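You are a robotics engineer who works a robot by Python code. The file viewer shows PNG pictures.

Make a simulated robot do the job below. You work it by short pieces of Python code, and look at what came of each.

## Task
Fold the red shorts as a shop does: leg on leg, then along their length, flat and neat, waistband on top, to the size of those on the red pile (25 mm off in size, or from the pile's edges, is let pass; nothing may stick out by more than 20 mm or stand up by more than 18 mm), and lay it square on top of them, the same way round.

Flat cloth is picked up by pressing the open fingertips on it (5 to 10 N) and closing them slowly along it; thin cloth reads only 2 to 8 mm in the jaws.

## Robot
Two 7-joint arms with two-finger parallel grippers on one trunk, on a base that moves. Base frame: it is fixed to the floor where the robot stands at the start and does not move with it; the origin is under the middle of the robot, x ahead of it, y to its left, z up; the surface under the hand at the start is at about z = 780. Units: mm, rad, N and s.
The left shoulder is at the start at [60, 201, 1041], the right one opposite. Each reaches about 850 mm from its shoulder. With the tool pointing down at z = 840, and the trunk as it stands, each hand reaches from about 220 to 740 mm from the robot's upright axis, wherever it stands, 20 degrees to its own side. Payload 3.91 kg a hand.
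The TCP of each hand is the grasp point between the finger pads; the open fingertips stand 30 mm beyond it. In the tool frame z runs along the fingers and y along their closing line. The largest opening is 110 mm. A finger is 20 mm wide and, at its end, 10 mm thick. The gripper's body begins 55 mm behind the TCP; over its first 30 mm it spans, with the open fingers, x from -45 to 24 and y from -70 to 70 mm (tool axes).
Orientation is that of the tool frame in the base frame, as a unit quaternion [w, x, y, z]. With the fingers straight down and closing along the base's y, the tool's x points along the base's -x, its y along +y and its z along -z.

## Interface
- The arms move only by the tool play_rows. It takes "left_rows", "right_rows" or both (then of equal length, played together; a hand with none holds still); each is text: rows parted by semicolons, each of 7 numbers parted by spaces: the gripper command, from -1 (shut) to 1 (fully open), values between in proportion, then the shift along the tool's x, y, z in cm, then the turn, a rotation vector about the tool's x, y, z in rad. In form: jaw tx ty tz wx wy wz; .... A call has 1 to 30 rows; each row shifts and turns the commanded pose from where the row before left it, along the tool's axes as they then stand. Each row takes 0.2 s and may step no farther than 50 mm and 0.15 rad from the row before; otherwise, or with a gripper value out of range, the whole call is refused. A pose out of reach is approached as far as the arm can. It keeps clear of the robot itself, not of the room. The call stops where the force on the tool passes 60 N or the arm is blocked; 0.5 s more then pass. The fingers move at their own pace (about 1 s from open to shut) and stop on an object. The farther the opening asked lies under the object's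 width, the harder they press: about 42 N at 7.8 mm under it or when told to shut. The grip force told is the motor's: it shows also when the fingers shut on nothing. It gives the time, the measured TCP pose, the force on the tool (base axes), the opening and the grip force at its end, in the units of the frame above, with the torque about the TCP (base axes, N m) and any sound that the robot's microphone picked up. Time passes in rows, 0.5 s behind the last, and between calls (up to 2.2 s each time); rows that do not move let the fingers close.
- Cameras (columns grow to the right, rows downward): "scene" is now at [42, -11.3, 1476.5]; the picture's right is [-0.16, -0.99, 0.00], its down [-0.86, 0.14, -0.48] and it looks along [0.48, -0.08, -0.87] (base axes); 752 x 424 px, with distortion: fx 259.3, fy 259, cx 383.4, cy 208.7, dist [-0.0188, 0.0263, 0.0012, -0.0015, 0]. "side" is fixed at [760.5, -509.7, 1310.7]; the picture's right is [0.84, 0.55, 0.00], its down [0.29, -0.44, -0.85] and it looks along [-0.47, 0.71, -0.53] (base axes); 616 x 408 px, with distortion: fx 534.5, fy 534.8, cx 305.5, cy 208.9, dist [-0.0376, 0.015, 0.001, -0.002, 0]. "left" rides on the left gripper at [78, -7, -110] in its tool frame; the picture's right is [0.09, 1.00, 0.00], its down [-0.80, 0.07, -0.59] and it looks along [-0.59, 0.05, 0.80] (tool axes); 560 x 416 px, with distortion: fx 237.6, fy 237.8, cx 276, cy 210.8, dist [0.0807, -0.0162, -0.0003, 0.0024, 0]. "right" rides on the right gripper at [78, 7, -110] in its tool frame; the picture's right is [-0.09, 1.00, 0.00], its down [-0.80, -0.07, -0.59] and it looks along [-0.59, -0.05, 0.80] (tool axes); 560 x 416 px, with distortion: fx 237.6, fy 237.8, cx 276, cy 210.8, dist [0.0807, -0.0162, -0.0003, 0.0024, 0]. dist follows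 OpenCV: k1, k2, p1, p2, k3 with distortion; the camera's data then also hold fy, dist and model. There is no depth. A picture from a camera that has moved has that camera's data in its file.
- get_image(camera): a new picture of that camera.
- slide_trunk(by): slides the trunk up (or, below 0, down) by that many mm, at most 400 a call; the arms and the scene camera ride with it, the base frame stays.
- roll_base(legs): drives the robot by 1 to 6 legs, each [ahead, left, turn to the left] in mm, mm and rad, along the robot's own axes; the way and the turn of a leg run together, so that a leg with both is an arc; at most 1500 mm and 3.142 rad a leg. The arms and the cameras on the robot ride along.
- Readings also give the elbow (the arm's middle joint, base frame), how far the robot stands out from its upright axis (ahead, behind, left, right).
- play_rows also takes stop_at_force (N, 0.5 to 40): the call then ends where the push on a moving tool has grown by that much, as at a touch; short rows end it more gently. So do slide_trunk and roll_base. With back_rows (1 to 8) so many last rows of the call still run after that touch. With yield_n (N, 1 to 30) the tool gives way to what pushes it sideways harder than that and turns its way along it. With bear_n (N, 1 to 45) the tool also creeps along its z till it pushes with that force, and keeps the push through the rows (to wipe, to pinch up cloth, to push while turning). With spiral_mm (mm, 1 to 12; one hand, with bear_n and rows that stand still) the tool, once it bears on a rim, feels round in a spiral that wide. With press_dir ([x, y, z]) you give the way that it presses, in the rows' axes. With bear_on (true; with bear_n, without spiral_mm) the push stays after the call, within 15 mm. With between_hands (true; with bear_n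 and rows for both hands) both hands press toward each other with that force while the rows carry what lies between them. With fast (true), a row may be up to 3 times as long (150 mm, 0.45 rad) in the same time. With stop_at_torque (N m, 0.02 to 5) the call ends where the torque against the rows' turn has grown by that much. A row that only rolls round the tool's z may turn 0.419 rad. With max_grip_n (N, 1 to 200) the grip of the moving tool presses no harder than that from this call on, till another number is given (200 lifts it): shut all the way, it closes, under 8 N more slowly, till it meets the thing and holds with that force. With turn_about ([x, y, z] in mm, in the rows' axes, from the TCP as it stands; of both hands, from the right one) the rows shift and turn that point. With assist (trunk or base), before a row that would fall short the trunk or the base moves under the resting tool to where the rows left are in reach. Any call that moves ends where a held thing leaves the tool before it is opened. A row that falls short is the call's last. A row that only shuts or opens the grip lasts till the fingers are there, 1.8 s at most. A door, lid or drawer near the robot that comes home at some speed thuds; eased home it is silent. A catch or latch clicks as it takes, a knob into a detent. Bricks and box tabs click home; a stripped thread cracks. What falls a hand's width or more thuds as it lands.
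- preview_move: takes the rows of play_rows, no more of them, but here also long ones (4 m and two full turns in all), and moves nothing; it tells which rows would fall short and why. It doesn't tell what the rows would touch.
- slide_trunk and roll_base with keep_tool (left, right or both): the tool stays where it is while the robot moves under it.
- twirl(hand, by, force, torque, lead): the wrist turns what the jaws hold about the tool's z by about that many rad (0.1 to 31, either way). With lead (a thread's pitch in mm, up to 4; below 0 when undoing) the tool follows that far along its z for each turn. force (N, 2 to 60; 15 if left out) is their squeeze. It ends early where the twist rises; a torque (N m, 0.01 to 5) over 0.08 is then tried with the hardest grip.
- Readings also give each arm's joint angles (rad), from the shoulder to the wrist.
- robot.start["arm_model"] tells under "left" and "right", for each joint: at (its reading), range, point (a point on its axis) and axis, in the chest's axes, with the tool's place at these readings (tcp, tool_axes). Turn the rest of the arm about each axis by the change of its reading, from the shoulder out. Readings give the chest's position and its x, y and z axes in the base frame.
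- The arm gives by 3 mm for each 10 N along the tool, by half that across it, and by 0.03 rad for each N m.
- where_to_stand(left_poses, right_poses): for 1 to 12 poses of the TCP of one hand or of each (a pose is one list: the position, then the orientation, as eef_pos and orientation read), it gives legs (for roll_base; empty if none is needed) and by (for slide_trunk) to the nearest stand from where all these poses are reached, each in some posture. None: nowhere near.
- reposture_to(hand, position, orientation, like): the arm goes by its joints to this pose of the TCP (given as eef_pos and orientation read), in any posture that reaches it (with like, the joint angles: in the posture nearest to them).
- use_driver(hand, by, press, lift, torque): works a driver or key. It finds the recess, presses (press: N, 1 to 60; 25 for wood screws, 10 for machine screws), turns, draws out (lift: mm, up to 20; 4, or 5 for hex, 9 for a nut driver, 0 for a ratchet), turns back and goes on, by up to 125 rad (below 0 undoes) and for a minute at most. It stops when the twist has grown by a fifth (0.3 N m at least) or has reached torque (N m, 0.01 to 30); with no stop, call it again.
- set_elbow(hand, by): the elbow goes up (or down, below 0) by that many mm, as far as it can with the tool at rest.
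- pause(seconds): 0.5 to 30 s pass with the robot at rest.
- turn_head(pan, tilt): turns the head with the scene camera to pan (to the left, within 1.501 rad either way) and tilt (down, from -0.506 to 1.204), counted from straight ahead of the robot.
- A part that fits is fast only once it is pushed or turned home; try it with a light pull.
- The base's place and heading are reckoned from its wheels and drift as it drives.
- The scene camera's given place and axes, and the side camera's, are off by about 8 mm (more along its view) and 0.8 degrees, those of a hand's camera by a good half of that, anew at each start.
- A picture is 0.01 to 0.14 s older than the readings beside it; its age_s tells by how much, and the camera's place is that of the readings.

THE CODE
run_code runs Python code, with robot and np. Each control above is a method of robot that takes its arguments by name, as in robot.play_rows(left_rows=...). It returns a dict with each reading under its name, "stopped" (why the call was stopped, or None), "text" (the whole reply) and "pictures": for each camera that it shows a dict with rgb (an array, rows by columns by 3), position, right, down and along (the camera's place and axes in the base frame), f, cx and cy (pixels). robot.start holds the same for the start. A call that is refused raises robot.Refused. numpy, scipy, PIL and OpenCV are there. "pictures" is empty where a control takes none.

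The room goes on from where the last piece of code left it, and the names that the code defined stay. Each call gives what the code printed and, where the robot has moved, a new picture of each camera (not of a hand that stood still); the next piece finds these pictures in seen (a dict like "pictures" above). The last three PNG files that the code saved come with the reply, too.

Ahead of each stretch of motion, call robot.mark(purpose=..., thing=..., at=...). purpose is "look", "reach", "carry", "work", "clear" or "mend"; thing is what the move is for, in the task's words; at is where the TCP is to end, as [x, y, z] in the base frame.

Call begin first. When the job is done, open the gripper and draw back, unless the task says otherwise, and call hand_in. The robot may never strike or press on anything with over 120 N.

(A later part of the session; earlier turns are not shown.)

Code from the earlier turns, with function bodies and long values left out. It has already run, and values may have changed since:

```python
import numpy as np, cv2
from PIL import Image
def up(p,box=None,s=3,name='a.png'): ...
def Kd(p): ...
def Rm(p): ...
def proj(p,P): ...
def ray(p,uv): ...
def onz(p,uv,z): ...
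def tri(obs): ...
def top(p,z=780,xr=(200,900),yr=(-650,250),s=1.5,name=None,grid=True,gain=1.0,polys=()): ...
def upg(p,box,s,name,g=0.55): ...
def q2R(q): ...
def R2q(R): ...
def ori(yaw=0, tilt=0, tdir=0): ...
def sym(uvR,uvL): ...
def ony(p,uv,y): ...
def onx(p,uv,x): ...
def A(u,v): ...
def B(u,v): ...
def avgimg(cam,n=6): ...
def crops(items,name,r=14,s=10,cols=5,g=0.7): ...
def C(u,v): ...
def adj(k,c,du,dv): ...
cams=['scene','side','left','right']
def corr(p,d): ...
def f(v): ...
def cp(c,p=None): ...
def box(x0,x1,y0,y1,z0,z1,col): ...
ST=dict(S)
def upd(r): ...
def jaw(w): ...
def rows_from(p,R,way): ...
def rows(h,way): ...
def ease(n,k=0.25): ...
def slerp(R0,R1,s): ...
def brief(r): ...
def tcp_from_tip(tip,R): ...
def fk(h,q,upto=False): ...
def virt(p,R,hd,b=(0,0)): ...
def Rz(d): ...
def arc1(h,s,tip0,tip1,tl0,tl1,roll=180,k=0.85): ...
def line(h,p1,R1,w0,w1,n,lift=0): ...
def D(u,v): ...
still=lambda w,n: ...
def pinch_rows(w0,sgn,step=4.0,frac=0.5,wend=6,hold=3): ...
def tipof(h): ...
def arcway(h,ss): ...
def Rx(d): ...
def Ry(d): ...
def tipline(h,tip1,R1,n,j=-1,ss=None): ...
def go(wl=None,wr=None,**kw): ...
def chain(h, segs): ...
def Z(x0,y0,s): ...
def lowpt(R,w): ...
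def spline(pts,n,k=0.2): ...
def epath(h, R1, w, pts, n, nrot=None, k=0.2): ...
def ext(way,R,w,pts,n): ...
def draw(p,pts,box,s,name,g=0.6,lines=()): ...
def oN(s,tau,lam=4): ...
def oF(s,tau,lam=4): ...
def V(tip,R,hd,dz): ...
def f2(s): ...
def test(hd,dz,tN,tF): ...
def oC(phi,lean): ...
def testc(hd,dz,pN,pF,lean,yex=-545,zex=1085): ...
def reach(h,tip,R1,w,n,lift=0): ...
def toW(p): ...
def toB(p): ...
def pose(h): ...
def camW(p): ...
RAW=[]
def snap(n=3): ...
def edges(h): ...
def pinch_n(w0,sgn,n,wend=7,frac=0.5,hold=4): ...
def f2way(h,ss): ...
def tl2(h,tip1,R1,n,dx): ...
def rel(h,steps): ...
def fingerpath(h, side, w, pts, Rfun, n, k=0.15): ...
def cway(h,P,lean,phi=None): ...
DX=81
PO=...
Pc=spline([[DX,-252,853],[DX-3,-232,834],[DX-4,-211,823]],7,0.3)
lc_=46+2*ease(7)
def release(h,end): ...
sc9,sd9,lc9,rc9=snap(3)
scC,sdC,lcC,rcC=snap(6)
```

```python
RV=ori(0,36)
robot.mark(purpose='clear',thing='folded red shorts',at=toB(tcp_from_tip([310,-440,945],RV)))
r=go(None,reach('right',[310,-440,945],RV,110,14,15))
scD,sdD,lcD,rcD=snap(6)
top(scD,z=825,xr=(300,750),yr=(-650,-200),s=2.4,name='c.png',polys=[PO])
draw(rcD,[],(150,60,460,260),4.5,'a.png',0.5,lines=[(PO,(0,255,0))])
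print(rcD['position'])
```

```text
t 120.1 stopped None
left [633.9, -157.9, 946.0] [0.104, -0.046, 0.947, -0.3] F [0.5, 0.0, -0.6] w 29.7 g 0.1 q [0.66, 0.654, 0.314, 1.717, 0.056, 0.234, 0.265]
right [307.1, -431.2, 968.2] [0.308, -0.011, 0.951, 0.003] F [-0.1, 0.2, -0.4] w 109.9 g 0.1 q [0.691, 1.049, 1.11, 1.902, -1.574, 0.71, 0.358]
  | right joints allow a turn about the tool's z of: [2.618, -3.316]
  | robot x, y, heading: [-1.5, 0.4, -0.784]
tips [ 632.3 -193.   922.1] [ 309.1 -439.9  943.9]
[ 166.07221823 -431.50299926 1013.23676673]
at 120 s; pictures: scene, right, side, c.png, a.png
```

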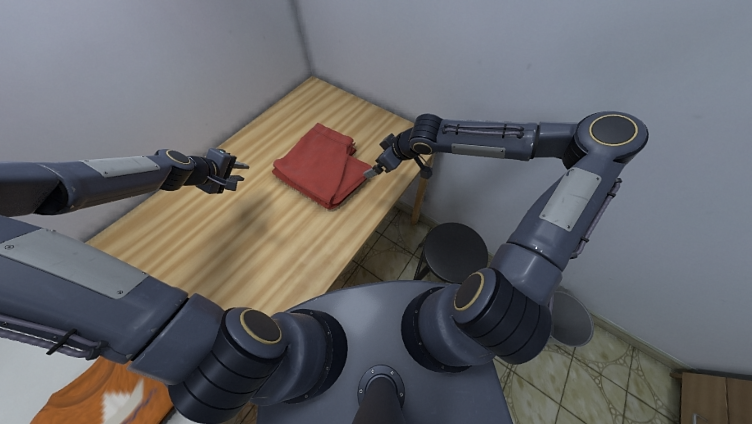

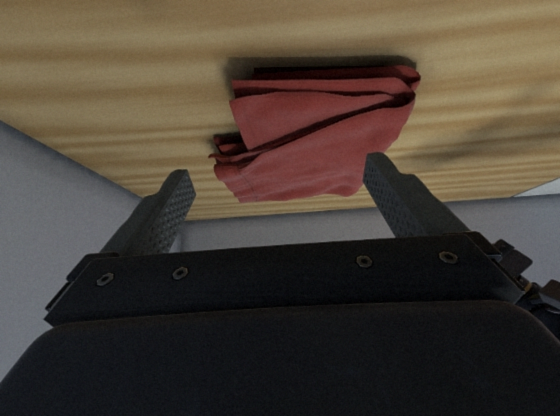

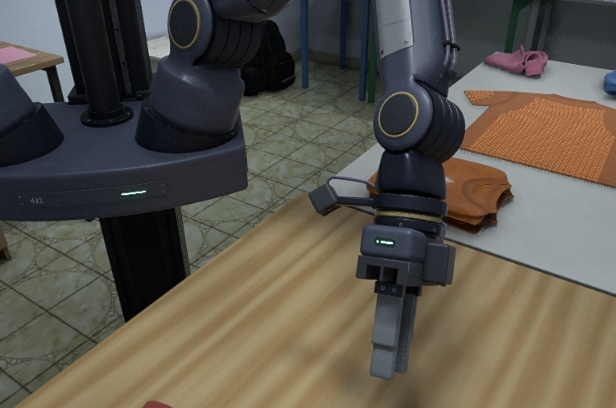

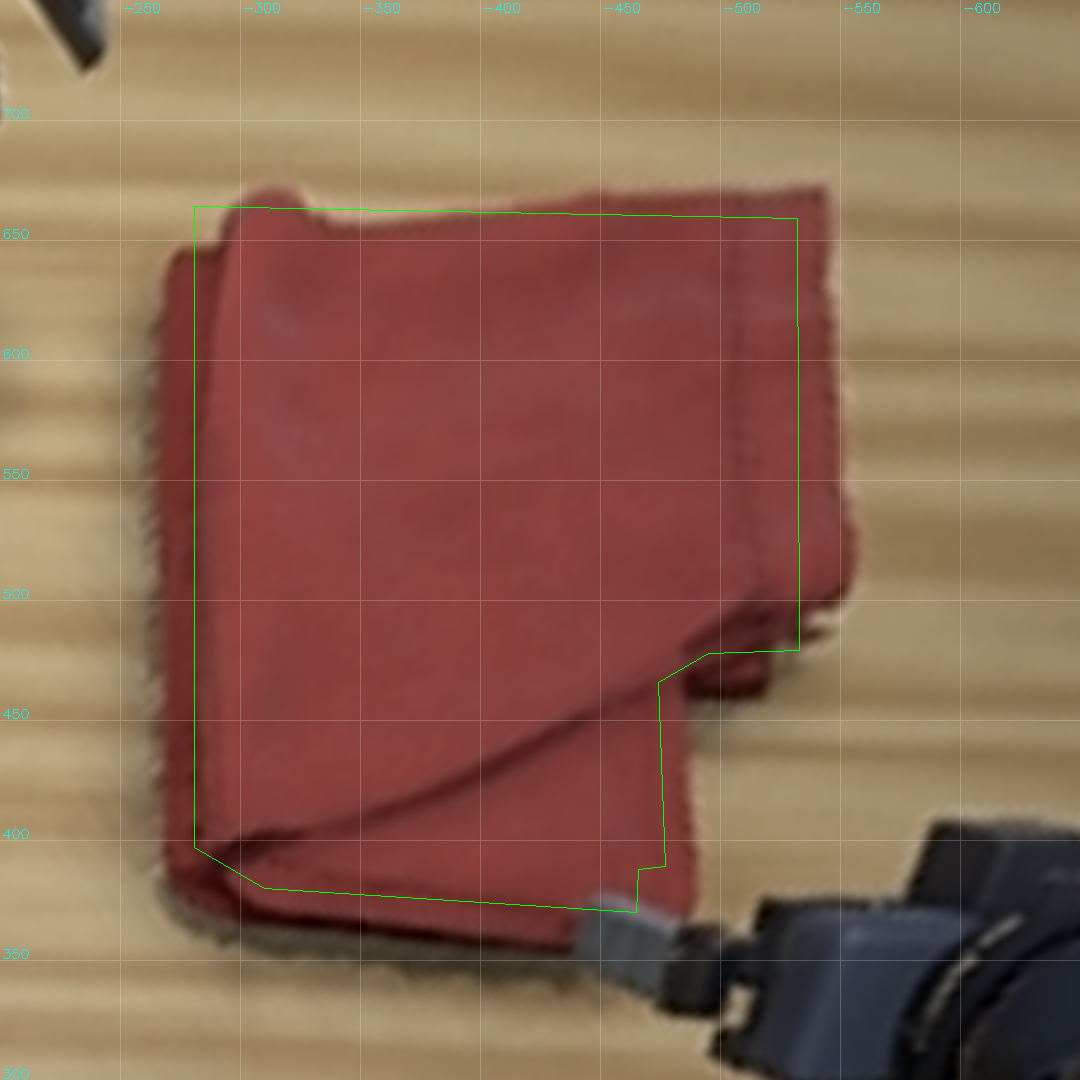

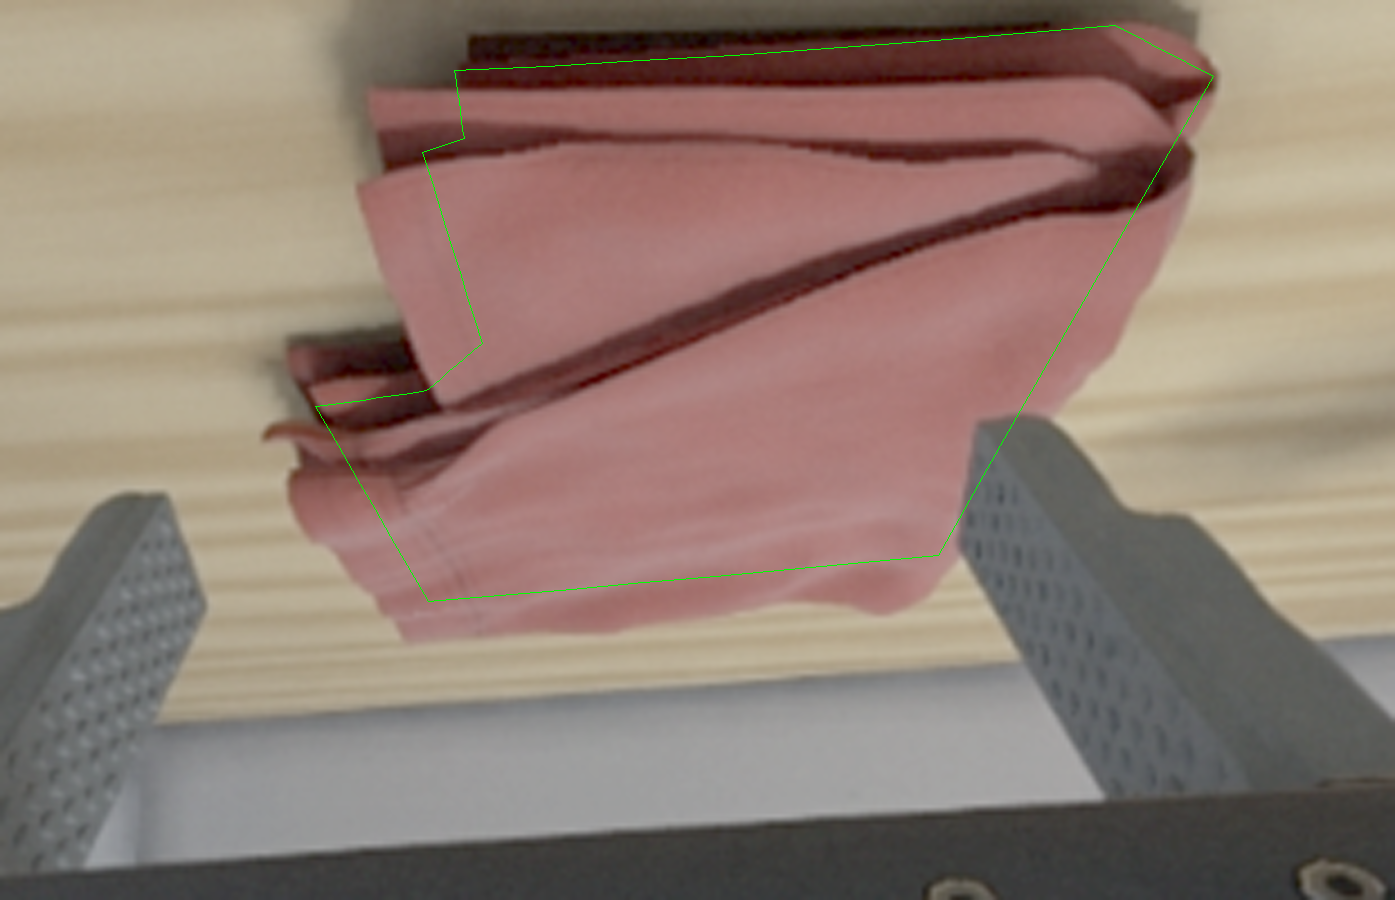

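```python
import inspect
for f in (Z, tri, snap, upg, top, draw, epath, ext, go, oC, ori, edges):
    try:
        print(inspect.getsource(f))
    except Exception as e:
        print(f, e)
zD=Z(150,60,4.5); zC=Z(110,20,5.5); zL=Z(70,0,6)
try:
    print('lower hem', tri([(rcD,zD(368,90)),(rcC,zC(140,72))]))
    print('top hem', tri([(rcD,zD(357,186)),(rcC,zC(73,125))]))
    print('spike', tri([(rcD,zD(263,437)),(rcC,zC(215,615))]))
    print('waist far', tri([(rcD,zD(403,641)),(rcC,zC(372,1070)),(lcC,zL(300,390))]))
    print('crotch', tri([(rcD,zD(885,614)),(lcC,zL(1080,743))]))
except Exception as e:
    print('err',e)
```

```text
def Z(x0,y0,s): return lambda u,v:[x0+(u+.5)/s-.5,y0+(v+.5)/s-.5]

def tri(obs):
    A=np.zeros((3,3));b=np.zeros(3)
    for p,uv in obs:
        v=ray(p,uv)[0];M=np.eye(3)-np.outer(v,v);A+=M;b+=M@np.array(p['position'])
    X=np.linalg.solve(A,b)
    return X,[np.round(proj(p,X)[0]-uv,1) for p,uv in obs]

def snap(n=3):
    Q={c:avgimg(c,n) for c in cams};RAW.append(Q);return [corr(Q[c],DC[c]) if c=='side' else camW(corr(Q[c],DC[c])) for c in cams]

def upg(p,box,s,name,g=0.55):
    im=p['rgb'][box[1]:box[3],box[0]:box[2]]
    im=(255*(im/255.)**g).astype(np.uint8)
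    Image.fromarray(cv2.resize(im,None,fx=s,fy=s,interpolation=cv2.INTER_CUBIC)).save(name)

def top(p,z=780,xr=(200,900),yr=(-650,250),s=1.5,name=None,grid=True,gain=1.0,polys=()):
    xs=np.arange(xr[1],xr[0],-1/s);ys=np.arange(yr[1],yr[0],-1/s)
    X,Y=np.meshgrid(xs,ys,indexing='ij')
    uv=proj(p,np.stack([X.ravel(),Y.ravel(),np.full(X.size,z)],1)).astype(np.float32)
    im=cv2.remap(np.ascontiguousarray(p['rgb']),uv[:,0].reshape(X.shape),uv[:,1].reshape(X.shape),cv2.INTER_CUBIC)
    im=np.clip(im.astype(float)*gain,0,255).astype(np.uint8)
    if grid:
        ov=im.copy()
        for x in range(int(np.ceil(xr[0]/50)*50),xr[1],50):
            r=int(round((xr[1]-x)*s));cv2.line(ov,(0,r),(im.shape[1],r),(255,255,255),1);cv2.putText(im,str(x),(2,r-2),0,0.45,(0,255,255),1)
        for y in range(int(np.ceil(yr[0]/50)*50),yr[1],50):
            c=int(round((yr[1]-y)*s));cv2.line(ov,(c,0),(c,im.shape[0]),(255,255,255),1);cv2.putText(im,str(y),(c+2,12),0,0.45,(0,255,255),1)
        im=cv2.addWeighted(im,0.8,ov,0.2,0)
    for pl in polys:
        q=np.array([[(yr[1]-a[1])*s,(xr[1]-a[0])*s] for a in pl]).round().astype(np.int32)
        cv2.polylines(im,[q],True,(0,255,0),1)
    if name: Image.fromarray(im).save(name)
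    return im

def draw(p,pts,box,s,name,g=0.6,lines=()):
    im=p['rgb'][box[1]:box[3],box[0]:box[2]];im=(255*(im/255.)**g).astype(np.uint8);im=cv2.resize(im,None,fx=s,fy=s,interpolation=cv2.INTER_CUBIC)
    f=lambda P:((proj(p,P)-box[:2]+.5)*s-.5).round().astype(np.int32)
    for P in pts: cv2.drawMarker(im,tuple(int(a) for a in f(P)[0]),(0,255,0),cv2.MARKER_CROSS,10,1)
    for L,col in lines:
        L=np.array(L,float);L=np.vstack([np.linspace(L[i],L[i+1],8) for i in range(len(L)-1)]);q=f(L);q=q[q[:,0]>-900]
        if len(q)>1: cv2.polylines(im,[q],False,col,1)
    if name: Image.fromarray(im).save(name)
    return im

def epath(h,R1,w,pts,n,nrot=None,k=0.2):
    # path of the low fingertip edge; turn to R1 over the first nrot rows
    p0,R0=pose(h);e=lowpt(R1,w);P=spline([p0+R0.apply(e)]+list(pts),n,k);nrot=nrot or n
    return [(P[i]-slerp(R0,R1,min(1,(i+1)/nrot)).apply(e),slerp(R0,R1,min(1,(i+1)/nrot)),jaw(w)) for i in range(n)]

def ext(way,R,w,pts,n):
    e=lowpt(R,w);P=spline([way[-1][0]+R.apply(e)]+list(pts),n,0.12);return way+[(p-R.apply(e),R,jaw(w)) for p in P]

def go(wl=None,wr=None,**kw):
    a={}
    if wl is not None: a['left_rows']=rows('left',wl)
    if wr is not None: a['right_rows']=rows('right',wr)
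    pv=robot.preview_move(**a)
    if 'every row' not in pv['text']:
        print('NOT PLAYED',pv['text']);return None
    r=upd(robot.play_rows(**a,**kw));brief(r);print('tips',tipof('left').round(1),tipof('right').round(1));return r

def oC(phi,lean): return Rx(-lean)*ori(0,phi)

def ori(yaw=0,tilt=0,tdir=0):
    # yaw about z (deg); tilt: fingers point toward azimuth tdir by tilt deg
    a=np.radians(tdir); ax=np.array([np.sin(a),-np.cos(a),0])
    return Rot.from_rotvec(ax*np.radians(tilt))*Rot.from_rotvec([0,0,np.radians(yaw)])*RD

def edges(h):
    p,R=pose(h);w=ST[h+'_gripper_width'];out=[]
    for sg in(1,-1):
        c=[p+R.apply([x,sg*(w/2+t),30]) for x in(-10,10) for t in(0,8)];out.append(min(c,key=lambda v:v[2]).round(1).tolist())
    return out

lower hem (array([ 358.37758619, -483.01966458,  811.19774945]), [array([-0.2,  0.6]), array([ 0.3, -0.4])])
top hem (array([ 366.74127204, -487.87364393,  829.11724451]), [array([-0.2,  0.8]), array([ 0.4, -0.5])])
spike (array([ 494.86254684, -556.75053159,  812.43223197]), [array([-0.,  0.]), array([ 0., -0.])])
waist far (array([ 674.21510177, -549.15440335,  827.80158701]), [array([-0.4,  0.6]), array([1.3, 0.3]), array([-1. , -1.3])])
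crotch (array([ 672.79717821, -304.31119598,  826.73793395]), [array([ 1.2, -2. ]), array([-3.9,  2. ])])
at 120 s; pictures: none, as the robot has not moved
```

```python
scE,sdE,lcE,rcE=snap(4)
print(np.round(PO,0))
for c in (scE,sdE,lcE,rcE): print(np.round(c['position'],1), c['rgb'].shape)
top(scE,z=820,xr=(320,720),yr=(-600,-230),s=2.6,name='e_top.png',gain=1.6,polys=[PO])
P=np.array([[358,-483,811],[674,-549,828],[672,-304,826],[400,-285,826],[495,-557,812]])
print(proj(sdE,P).round(),proj(lcE,P).round(),proj(rcE,P).round(),proj(scE,P).round())
Image.fromarray(sdE['rgb']).resize((1232,816),Image.BICUBIC).save('e_side.png')
Image.fromarray(rcE['rgb']).resize((1120,832),Image.BICUBIC).save('e_right.png')
```

```text
[[ 664. -281.  806.]
 [ 659. -532.  812.]
 [ 479. -533.  812.]
 [ 478. -495.  810.]
 [ 466. -474.  802.]
 [ 389. -477.  799.]
 [ 388. -466.  797.]
 [ 370. -465.  795.]
 [ 380. -310.  795.]
 [ 397. -281.  797.]
 [ 664. -281.  806.]]
[  12.9  -42.2 1558.9] (424, 752, 3)
[ 755.9 -508.5 1309.8] (408, 616, 3)
[ 525.4 -129.2 1024.3] (416, 560, 3)
[ 166.1 -431.5 1013.2] (416, 560, 3)
[[ -42.  535.]
 [ 126. 1013.]
 [ 362.  561.]
 [ 153.  396.]
 [ -52.  749.]] [[-1000. -1000.]
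 [  118.    63.]
 [  246.   125.]
 [-1000. -1000.]
 [   49.  -158.]] [[231.  80.]
 [239. 203.]
 [348. 194.]
 [419. 101.]
 [208. 157.]] [[373. 171.]
 [318. 121.]
 [272. 162.]
 [327. 203.]
 [355. 142.]]
at 120 s; pictures: e_top.png, e_side.png, e_right.png
```

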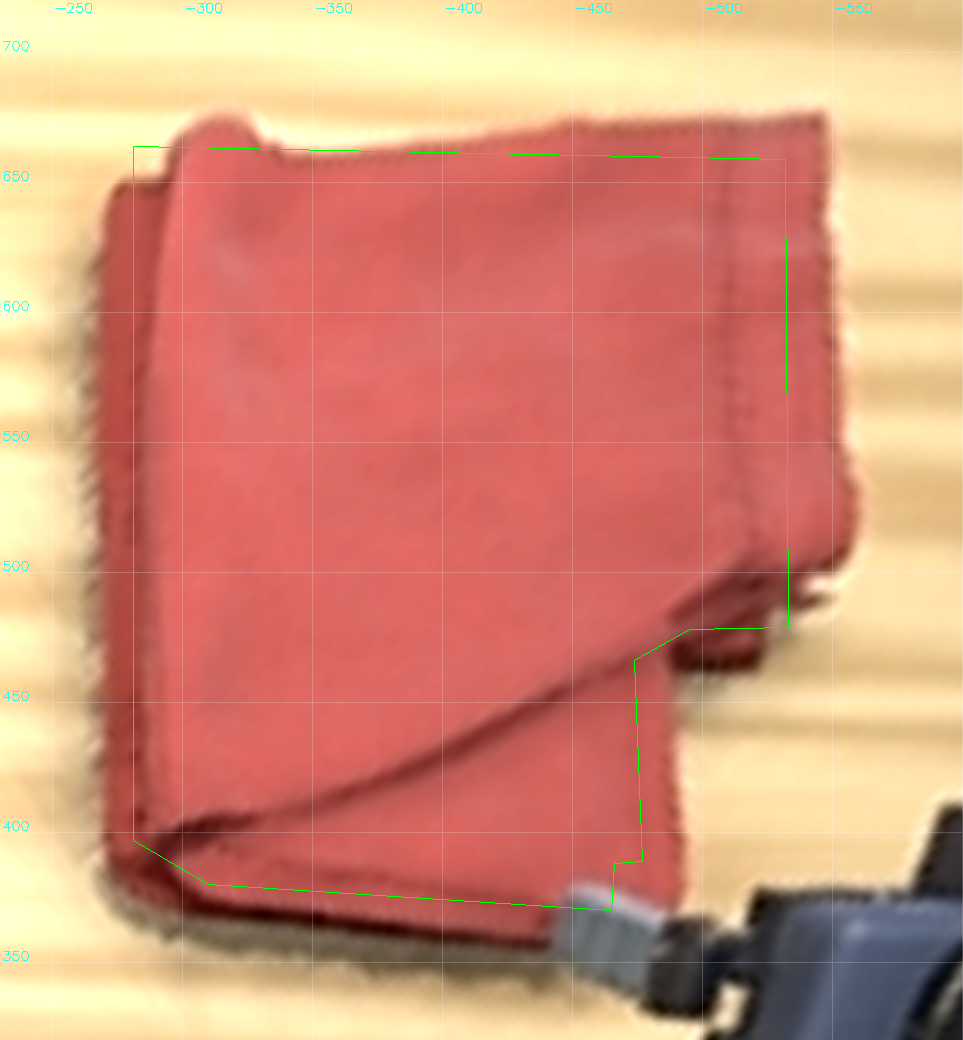

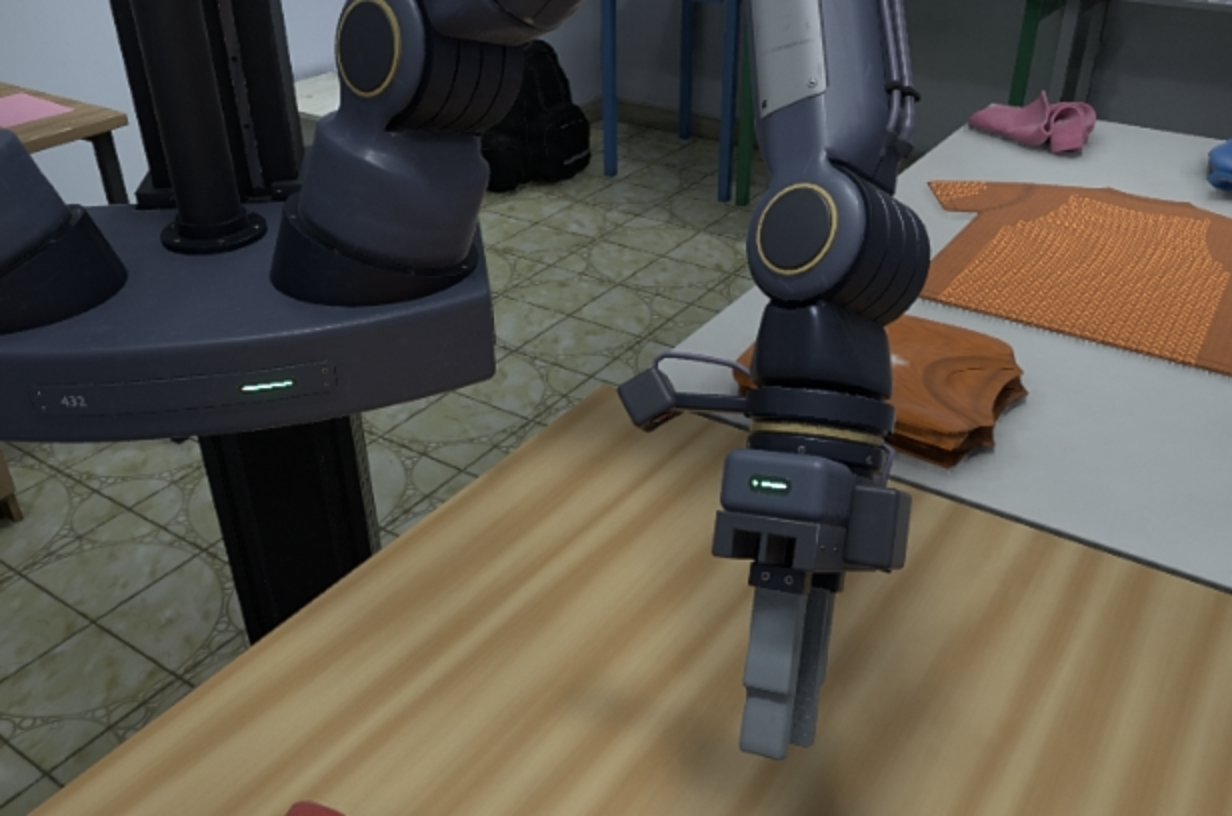

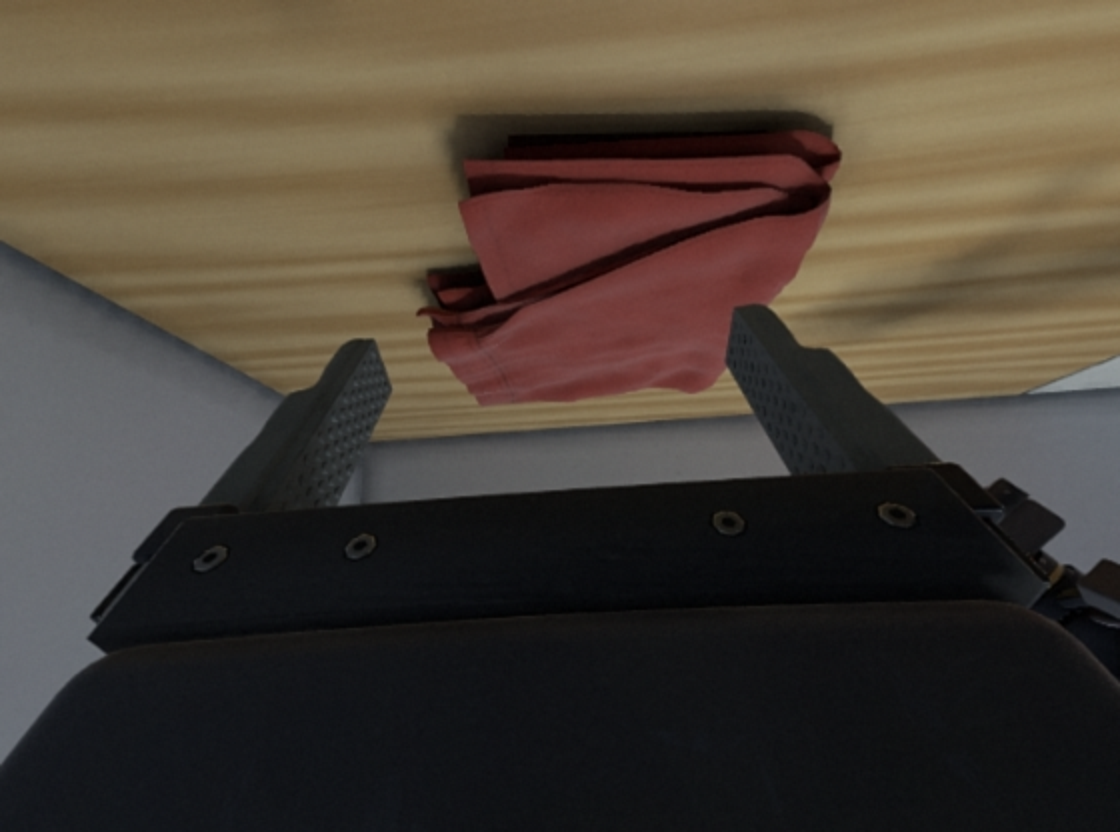

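```python
def rot180(p,box,s,name,g=0.5):
    im=p['rgb'][box[1]:box[3],box[0]:box[2]]
    im=(255*(im/255.)**g).astype(np.uint8)
    Image.fromarray(cv2.resize(im,None,fx=s,fy=s,interpolation=cv2.INTER_CUBIC)).save(name)
rot180(rcE,(195,120,295,215),11,'w_rcE.png')
rot180(rcC,(120,95,220,225),9,'w_rcC.png')
rot180(lcC,(0,0,300,200),4,'w_lcC.png')
```

```text
at 120 s; pictures: w_rcE.png, w_rcC.png, w_lcC.png
```

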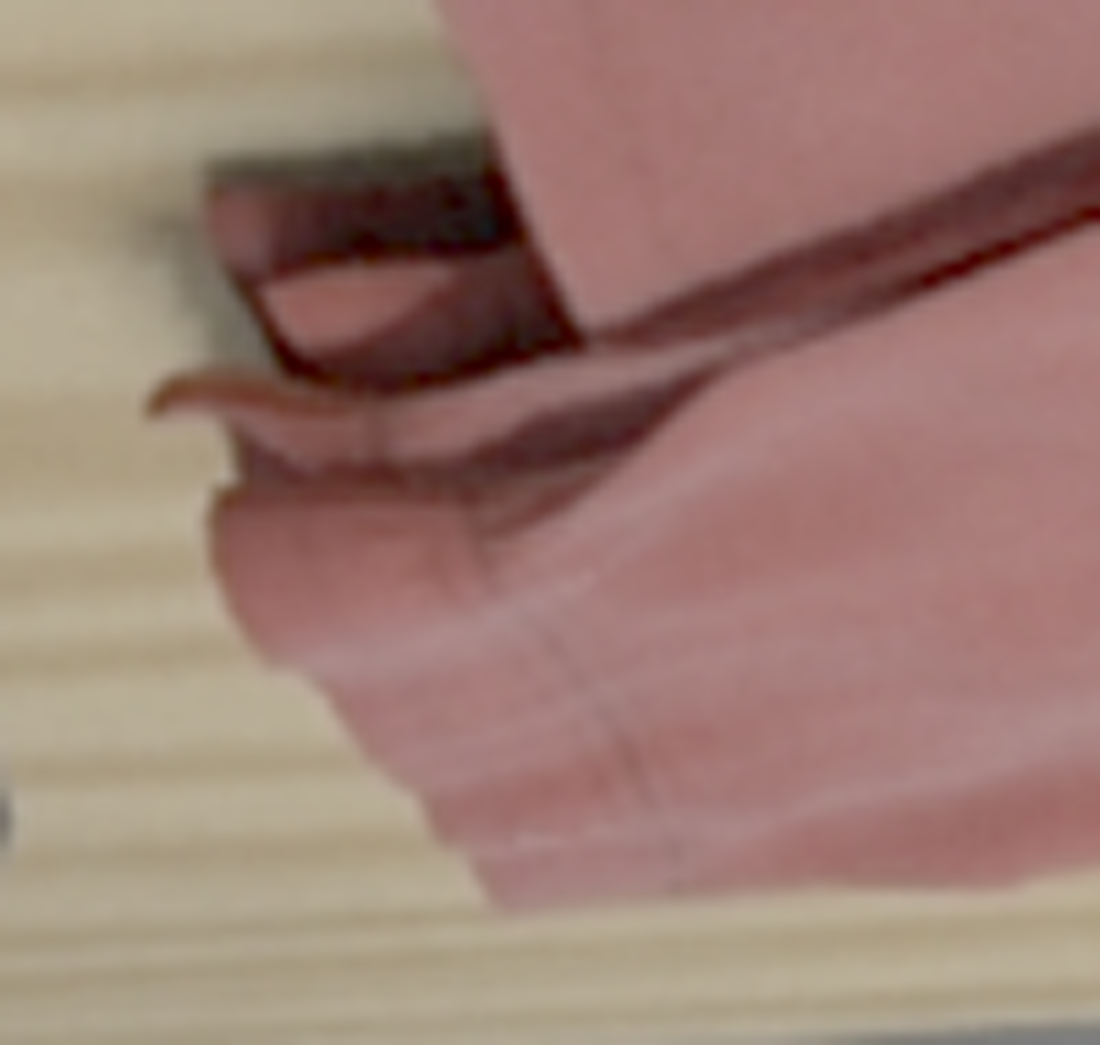

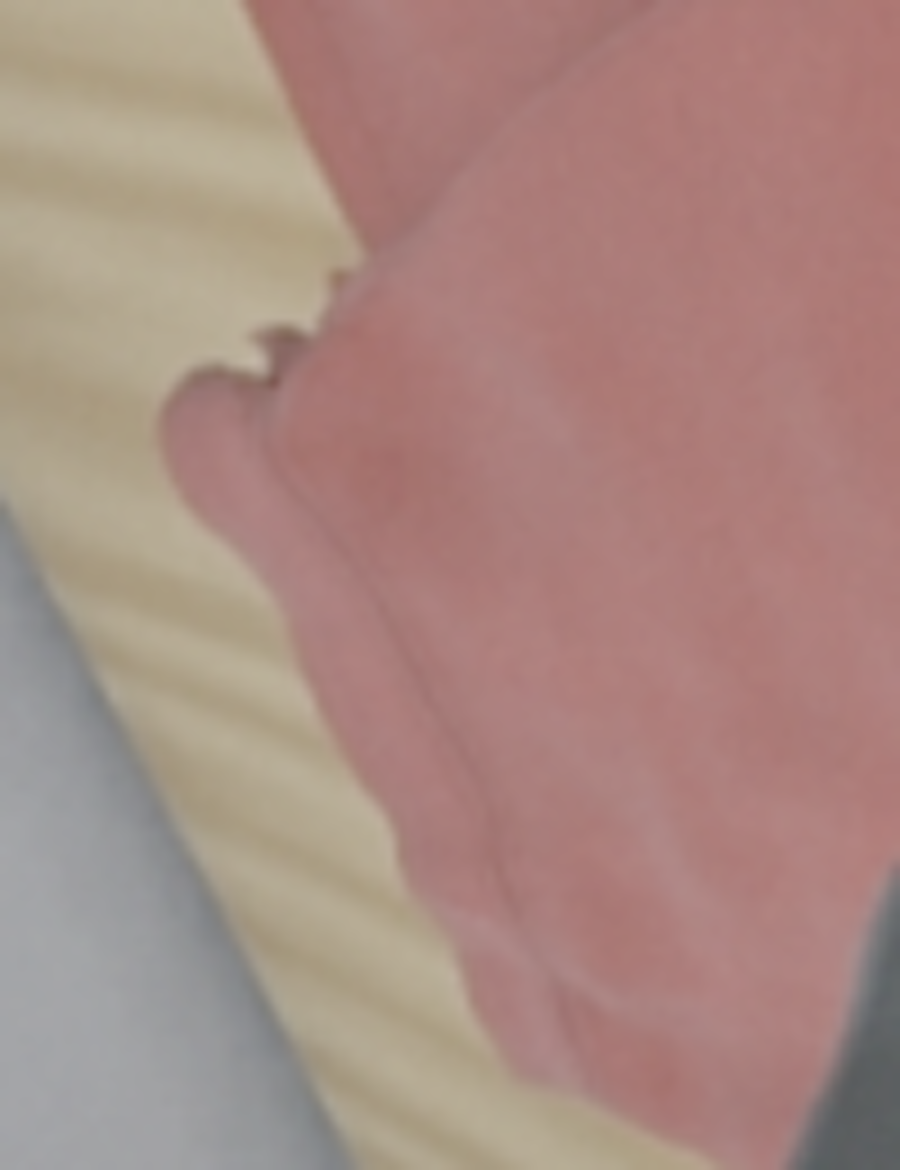

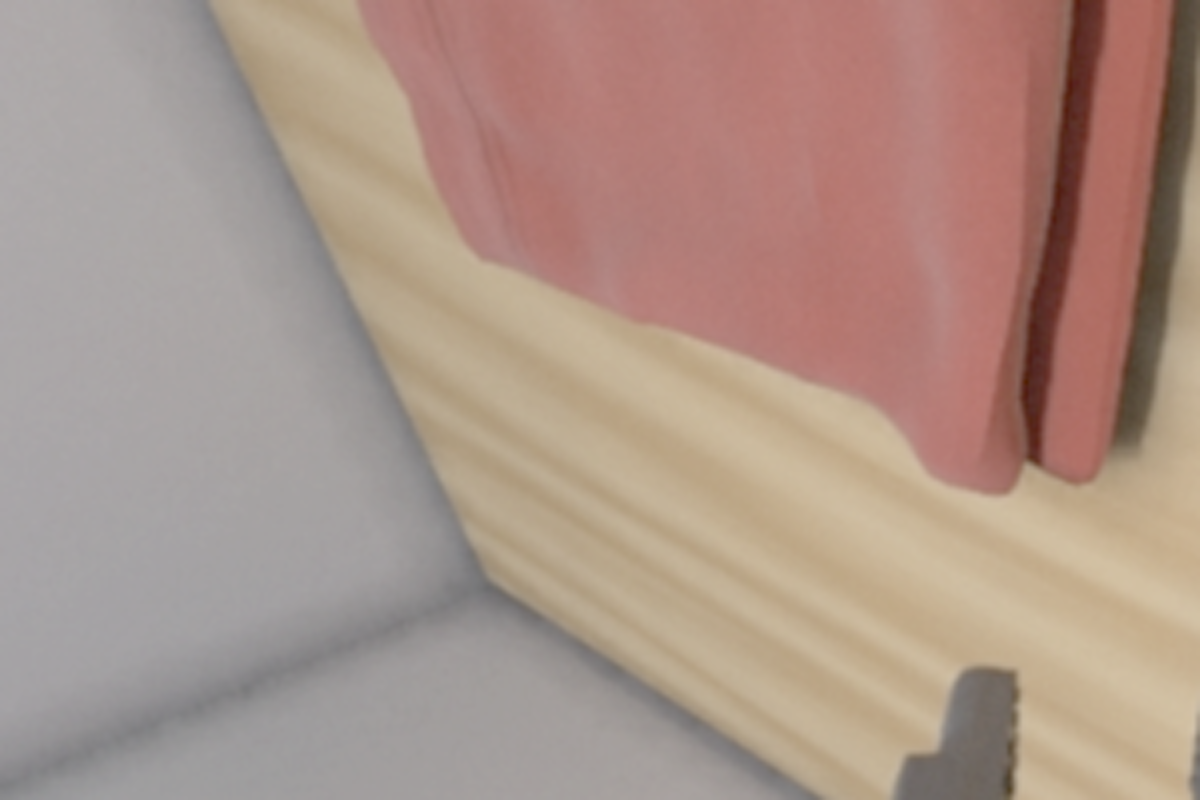

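```python
zE=Z(195,120,11); zc=Z(120,95,9)
edgeE=[(230,488),(212,510),(213,560),(235,620),(268,665),(305,672),(345,725),(385,775),(418,798),(440,845),(468,858),(497,910)]
edgeC=[(270,380),(215,365),(175,385),(160,420),(170,480),(215,530),(260,580),(285,620),(297,680),(335,750),(388,820),(400,880),(440,935),(465,1000),(505,1075)]
seamE=[(465,500),(482,540),(495,580),(530,625),(560,660),(590,705),(620,760),(650,805),(670,860)]
seamC=[(272,400),(268,440),(290,490),(330,535),(380,610),(430,700),(480,790),(495,860),(520,930),(560,1010),(580,1090)]
def dens(L,z,n=30):
    L=np.array([z(*a) for a in L]);return np.vstack([np.linspace(L[i],L[i+1],n,endpoint=False) for i in range(len(L)-1)])
def match(LA,zA,cA,LB,zB,cB):
    B=dens(LB,zB)
    for a in LA:
        ua=zA(*a);res=[]
        for ub in B:
            X,e=tri([(cA,ua),(cB,ub)]);res.append((np.linalg.norm(proj(cA,X)[0]-ua)+np.linalg.norm(proj(cB,X)[0]-ub),X))
        res.sort(key=lambda t:t[0]);print(a,res[0][1].round(1),round(res[0][0],2))
print('edge');match(edgeE,zE,rcE,edgeC,zc,rcC)
print('seam');match(seamE,zE,rcE,seamC,zc,rcC)
print('spike',tri([(rcE,zE(145,412)),(rcC,zc(247,337))]))
print('pile waist corner',tri([(rcE,zE(205,180)),(rcC,zc(330,272))]))
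```

```text
edge
(230, 488) [ 497.5 -545.5  824.6] 0.05
(212, 510) [ 495.  -547.1  829.2] 0.07
(213, 560) [ 495.8 -547.   836.7] 0.03
(235, 620) [ 501.  -545.4  843.7] 0.03
(268, 665) [ 508.8 -543.   847.3] 0.03
(305, 672) [ 506.8 -536.9  849.9] 0.03
(345, 725) [ 547.9 -542.9  840. ] 0.05
(385, 775) [ 563.8 -540.7  842.3] 0.02
(418, 798) [ 575.7 -538.2  841.8] 0.03
(440, 845) [ 602.8 -541.2  840. ] 0.04
(468, 858) [ 603.4 -536.2  842.6] 0.03
(497, 910) [ 642.5 -539.8  838.7] 0.02
seam
(465, 500) [ 491.8 -510.4  835.6] 3.58
(482, 540) [ 491.7 -507.5  839.4] 0.48
(495, 580) [ 496.2 -506.6  843. ] 0.04
(530, 625) [ 508.3 -504.3  844.3] 0.02
(560, 660) [ 534.3 -505.1  837.8] 0.04
(590, 705) [ 557.  -504.8  835.5] 0.02
(620, 760) [ 582.4 -504.4  834.8] 0.02
(650, 805) [ 595.2 -501.4  838.3] 0.05
(670, 860) [ 626.3 -502.9  837.1] 0.05
spike (array([ 494.65818853, -557.34165882,  814.30765709]), [array([-0.1,  0.8]), array([ 0.5, -0.4])])
pile waist corner (array([ 482.49914629, -545.81517388,  792.72293466]), [array([-0.7,  4.9]), array([ 2.9, -2.9])])
at 120 s; pictures: none, as the robot has not moved
```

```python
print(len(RAW))
for i,Q in enumerate(RAW):
    print(i,[np.round(Q[c]['position']).tolist() for c in cams])
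upg(scE,(325,110,385,180),15,'s_corner.png',g=0.7)
upg(rcE,(220,50,440,130),6,'r_edge.png',g=0.45)
```

```text
19
0 [[24.0, -35.0, 1557.0], [760.0, -510.0, 1311.0], [572.0, 247.0, 1021.0], [396.0, 67.0, 958.0]]
1 [[24.0, -36.0, 1557.0], [760.0, -510.0, 1311.0], [579.0, 243.0, 942.0], [400.0, 71.0, 882.0]]
2 [[23.0, -35.0, 1557.0], [760.0, -510.0, 1311.0], [561.0, 243.0, 943.0], [421.0, 72.0, 882.0]]
3 [[24.0, -36.0, 1557.0], [760.0, -510.0, 1311.0], [539.0, -48.0, 1170.0], [321.0, -40.0, 1114.0]]
4 [[24.0, -38.0, 1558.0], [760.0, -510.0, 1311.0], [581.0, -258.0, 1047.0], [388.0, -123.0, 997.0]]
5 [[24.0, -38.0, 1558.0], [760.0, -510.0, 1311.0], [596.0, -316.0, 985.0], [442.0, -165.0, 936.0]]
6 [[24.0, -38.0, 1558.0], [760.0, -510.0, 1311.0], [593.0, -313.0, 981.0], [446.0, -165.0, 930.0]]
7 [[24.0, -38.0, 1558.0], [760.0, -510.0, 1311.0], [650.0, -320.0, 1017.0], [383.0, -170.0, 976.0]]
8 [[24.0, -37.0, 1558.0], [760.0, -510.0, 1311.0], [457.0, -58.0, 977.0], [273.0, -48.0, 996.0]]
9 [[23.0, -36.0, 1557.0], [760.0, -510.0, 1311.0], [456.0, -66.0, 907.0], [288.0, -50.0, 923.0]]
10 [[23.0, -36.0, 1557.0], [760.0, -510.0, 1311.0], [456.0, -88.0, 911.0], [289.0, -70.0, 926.0]]
11 [[24.0, -38.0, 1557.0], [760.0, -510.0, 1311.0], [475.0, -253.0, 1173.0], [312.0, -235.0, 1186.0]]
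12 [[24.0, -39.0, 1557.0], [760.0, -510.0, 1311.0], [546.0, -478.0, 1144.0], [382.0, -456.0, 1147.0]]
13 [[25.0, -38.0, 1558.0], [760.0, -510.0, 1311.0], [541.0, -265.0, 943.0], [378.0, -240.0, 944.0]]
14 [[25.0, -37.0, 1558.0], [760.0, -510.0, 1311.0], [535.0, -222.0, 909.0], [371.0, -198.0, 913.0]]
15 [[24.0, -36.0, 1557.0], [760.0, -510.0, 1311.0], [533.0, -115.0, 1024.0], [366.0, -92.0, 1033.0]]
16 [[24.0, -36.0, 1557.0], [760.0, -510.0, 1311.0], [533.0, -115.0, 1024.0], [366.0, -92.0, 1033.0]]
17 [[23.0, -38.0, 1557.0], [760.0, -510.0, 1311.0], [533.0, -115.0, 1024.0], [179.0, -427.0, 1012.0]]
18 [[23.0, -38.0, 1557.0], [760.0, -510.0, 1311.0], [533.0, -115.0, 1024.0], [179.0, -427.0, 1012.0]]
at 120 s; pictures: s_corner.png, r_edge.png
```

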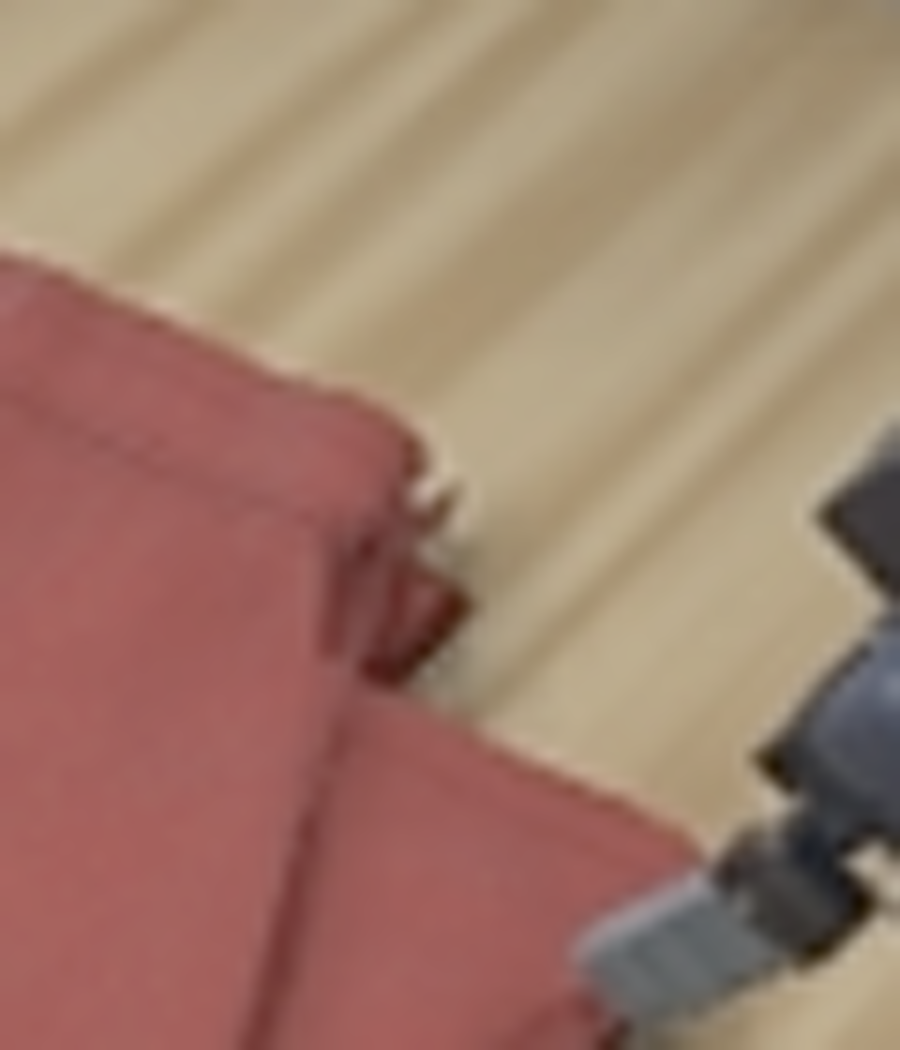

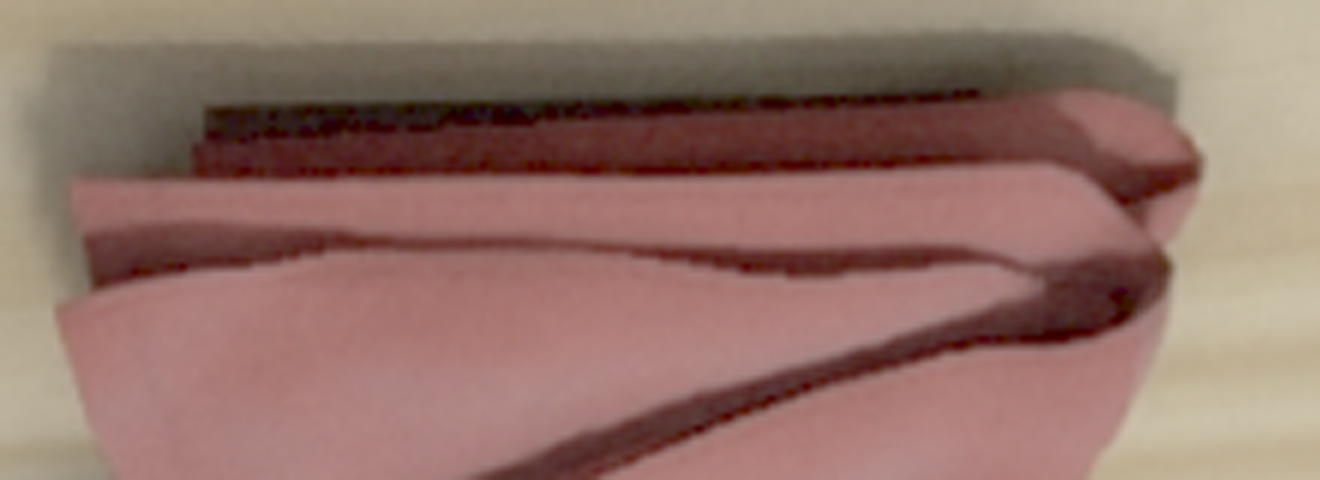

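```python
zS=Z(325,110,15)
print('pile waist corner low',tri([(rcE,zE(205,180)),(scE,zS(472,603))]))
print('pile waist corner up',tri([(rcE,zE(262,290)),(scE,zS(420,570))]))
print('spike',tri([(rcE,zE(145,412)),(scE,zS(457,485)),(rcC,zc(247,337))]))
print('seam top',tri([(rcE,zE(490,560)),(scE,zS(330,525)),(rcC,zc(268,435))]))
for z in (783,790,795,800): print(z,onz(rcE,zE(205,180),z).round(1),onz(scE,zS(472,603),z).round(1))
zR=Z(220,50,6)
for z in (783,790,795,800): print(z,onz(rcE,zR(207,107),z).round(1),onz(rcE,zR(192,145),z).round(1))
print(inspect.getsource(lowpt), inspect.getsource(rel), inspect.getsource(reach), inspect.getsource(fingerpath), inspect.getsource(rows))
print(pose('right')[0], pose('left')[0], ST['right_gripper_width'] if 'right_gripper_width' in ST else ST.keys())
```

```text
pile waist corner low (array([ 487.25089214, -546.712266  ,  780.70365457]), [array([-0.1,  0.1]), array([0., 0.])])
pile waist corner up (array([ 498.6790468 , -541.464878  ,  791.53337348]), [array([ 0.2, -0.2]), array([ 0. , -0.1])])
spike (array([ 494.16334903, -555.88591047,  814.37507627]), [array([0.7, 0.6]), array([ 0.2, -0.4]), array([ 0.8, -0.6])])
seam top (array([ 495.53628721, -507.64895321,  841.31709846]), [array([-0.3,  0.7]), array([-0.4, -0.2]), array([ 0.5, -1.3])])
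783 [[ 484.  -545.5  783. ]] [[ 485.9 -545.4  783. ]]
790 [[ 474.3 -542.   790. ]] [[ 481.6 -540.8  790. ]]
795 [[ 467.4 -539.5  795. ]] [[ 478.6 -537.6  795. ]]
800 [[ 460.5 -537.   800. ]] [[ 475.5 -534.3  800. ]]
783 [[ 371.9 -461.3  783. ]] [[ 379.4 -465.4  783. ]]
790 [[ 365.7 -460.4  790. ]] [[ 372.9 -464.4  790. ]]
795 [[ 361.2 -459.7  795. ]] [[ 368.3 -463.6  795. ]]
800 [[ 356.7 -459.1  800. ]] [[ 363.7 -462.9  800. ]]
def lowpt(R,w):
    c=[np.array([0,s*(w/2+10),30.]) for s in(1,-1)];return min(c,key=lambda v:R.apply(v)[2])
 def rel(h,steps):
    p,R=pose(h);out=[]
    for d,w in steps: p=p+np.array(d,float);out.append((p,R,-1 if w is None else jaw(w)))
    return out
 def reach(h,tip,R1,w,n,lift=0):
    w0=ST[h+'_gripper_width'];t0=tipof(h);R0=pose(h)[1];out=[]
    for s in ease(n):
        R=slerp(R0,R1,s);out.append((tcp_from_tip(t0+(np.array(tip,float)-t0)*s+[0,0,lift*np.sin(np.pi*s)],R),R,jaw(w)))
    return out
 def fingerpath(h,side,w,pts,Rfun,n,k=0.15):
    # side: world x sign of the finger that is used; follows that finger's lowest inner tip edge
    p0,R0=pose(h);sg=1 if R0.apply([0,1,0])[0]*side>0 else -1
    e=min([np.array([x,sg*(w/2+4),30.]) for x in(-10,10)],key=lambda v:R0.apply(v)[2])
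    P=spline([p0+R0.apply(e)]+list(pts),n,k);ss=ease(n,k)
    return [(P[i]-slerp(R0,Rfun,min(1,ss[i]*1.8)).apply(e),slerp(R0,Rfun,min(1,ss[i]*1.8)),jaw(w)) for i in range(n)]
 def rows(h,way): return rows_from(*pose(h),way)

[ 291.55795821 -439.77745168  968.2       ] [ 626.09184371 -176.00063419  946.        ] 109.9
at 120 s; pictures: none, as the robot has not moved
```

```python
def campos(tip,R): return tcp_from_tip(tip,R)+R.apply([78,7,-110])
for yaw,tilt,td,tip in [(70,45,25,(495,-565,868)),(60,45,20,(495,-560,868)),(70,48,20,(495,-565,868)),(80,45,15,(495,-570,868))]:
    R=ori(yaw,tilt,td);w=reach('right',tip,R,0,12,lift=8)
    try:
        pv=robot.preview_move(right_rows=rows('right',w))
        c=campos(np.array(tip,float),R);d=np.array([500,-545,835])-c
        print(yaw,tilt,td,c.round(),'elev',np.degrees(np.arctan2(-d[2],np.hypot(d[0],d[1]))).round(),'az',np.degrees(np.arctan2(d[1],d[0])).round(),pv['text'][:260])
    except Exception as e: print(e)
print({k:np.round(v,2) for k,v in ST.items() if 'joint' in k and 'right' in k})
print([np.round(j['range'],2) for j in robot.start['arm_model']['right']['joints']] if 'joints' in robot.start['arm_model']['right'] else robot.start['arm_model']['right'].keys())
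```

```text
70 45 25 [ 388. -670.  924.] elev 28.0 az 48.0 every row is in reach
60 45 20 [ 375. -651.  922.] elev 28.0 az 40.0 every row is in reach
70 48 20 [ 381. -665.  920.] elev 27.0 az 45.0 every row is in reach
80 45 15 [ 390. -668.  939.] elev 32.0 az 48.0 every row is in reach
{'right_joint angles': array([ 0.69,  1.05,  1.11,  1.9 , -1.57,  0.71,  0.36]), "right joints allow a turn about the tool's z of": array([ 2.62, -3.32])}
dict_keys(['at', 'range', 'point', 'axis', 'slides', 'tcp', 'tool_axes'])
at 120 s; pictures: scene, side
```

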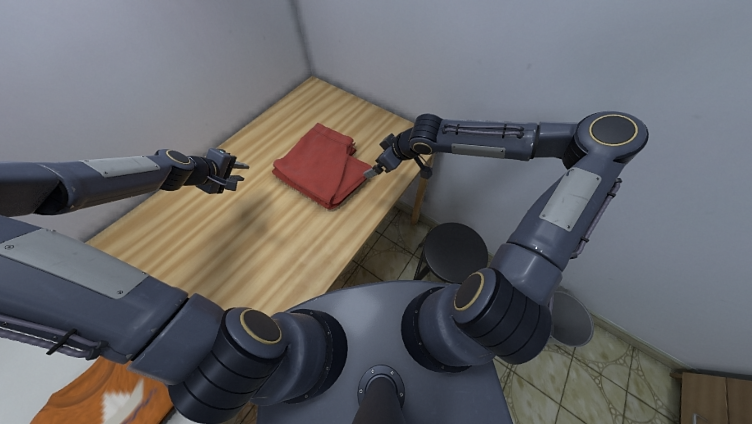

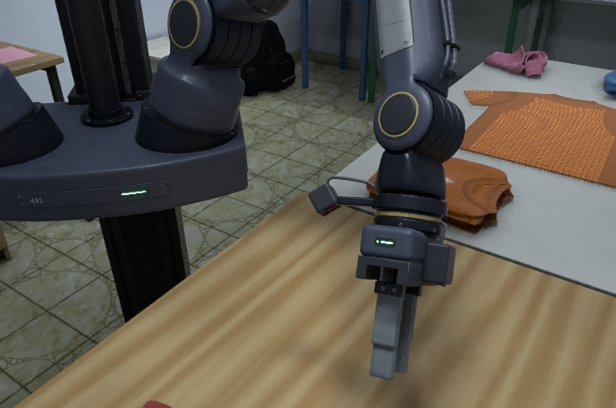

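```python
print('table corners',onz(scE,[313,77],780).round(),onz(scE,[436,124],780).round())
print('wall foot',onz(scE,[418,222],0).round(),onz(scE,[500,265],0).round(),onz(scE,[660,365],0).round())
print({k:v for k,v in ST.items() if 'elbow' in k})
upg(scE,(380,60,752,424),3,'room.png',g=0.7)
```

```text
table corners [[ 929. -789.  780.]] [[ 299. -849.  780.]]
wall foot [[ 242. -790.    0.]] [[-324. -826.    0.]] [[-1178.  -799.     0.]]
{'left_elbow': [449.0, 133.0, 1330.0], 'right_elbow': [-107.0, -509.0, 1215.0]}
at 120 s; pictures: room.png
```

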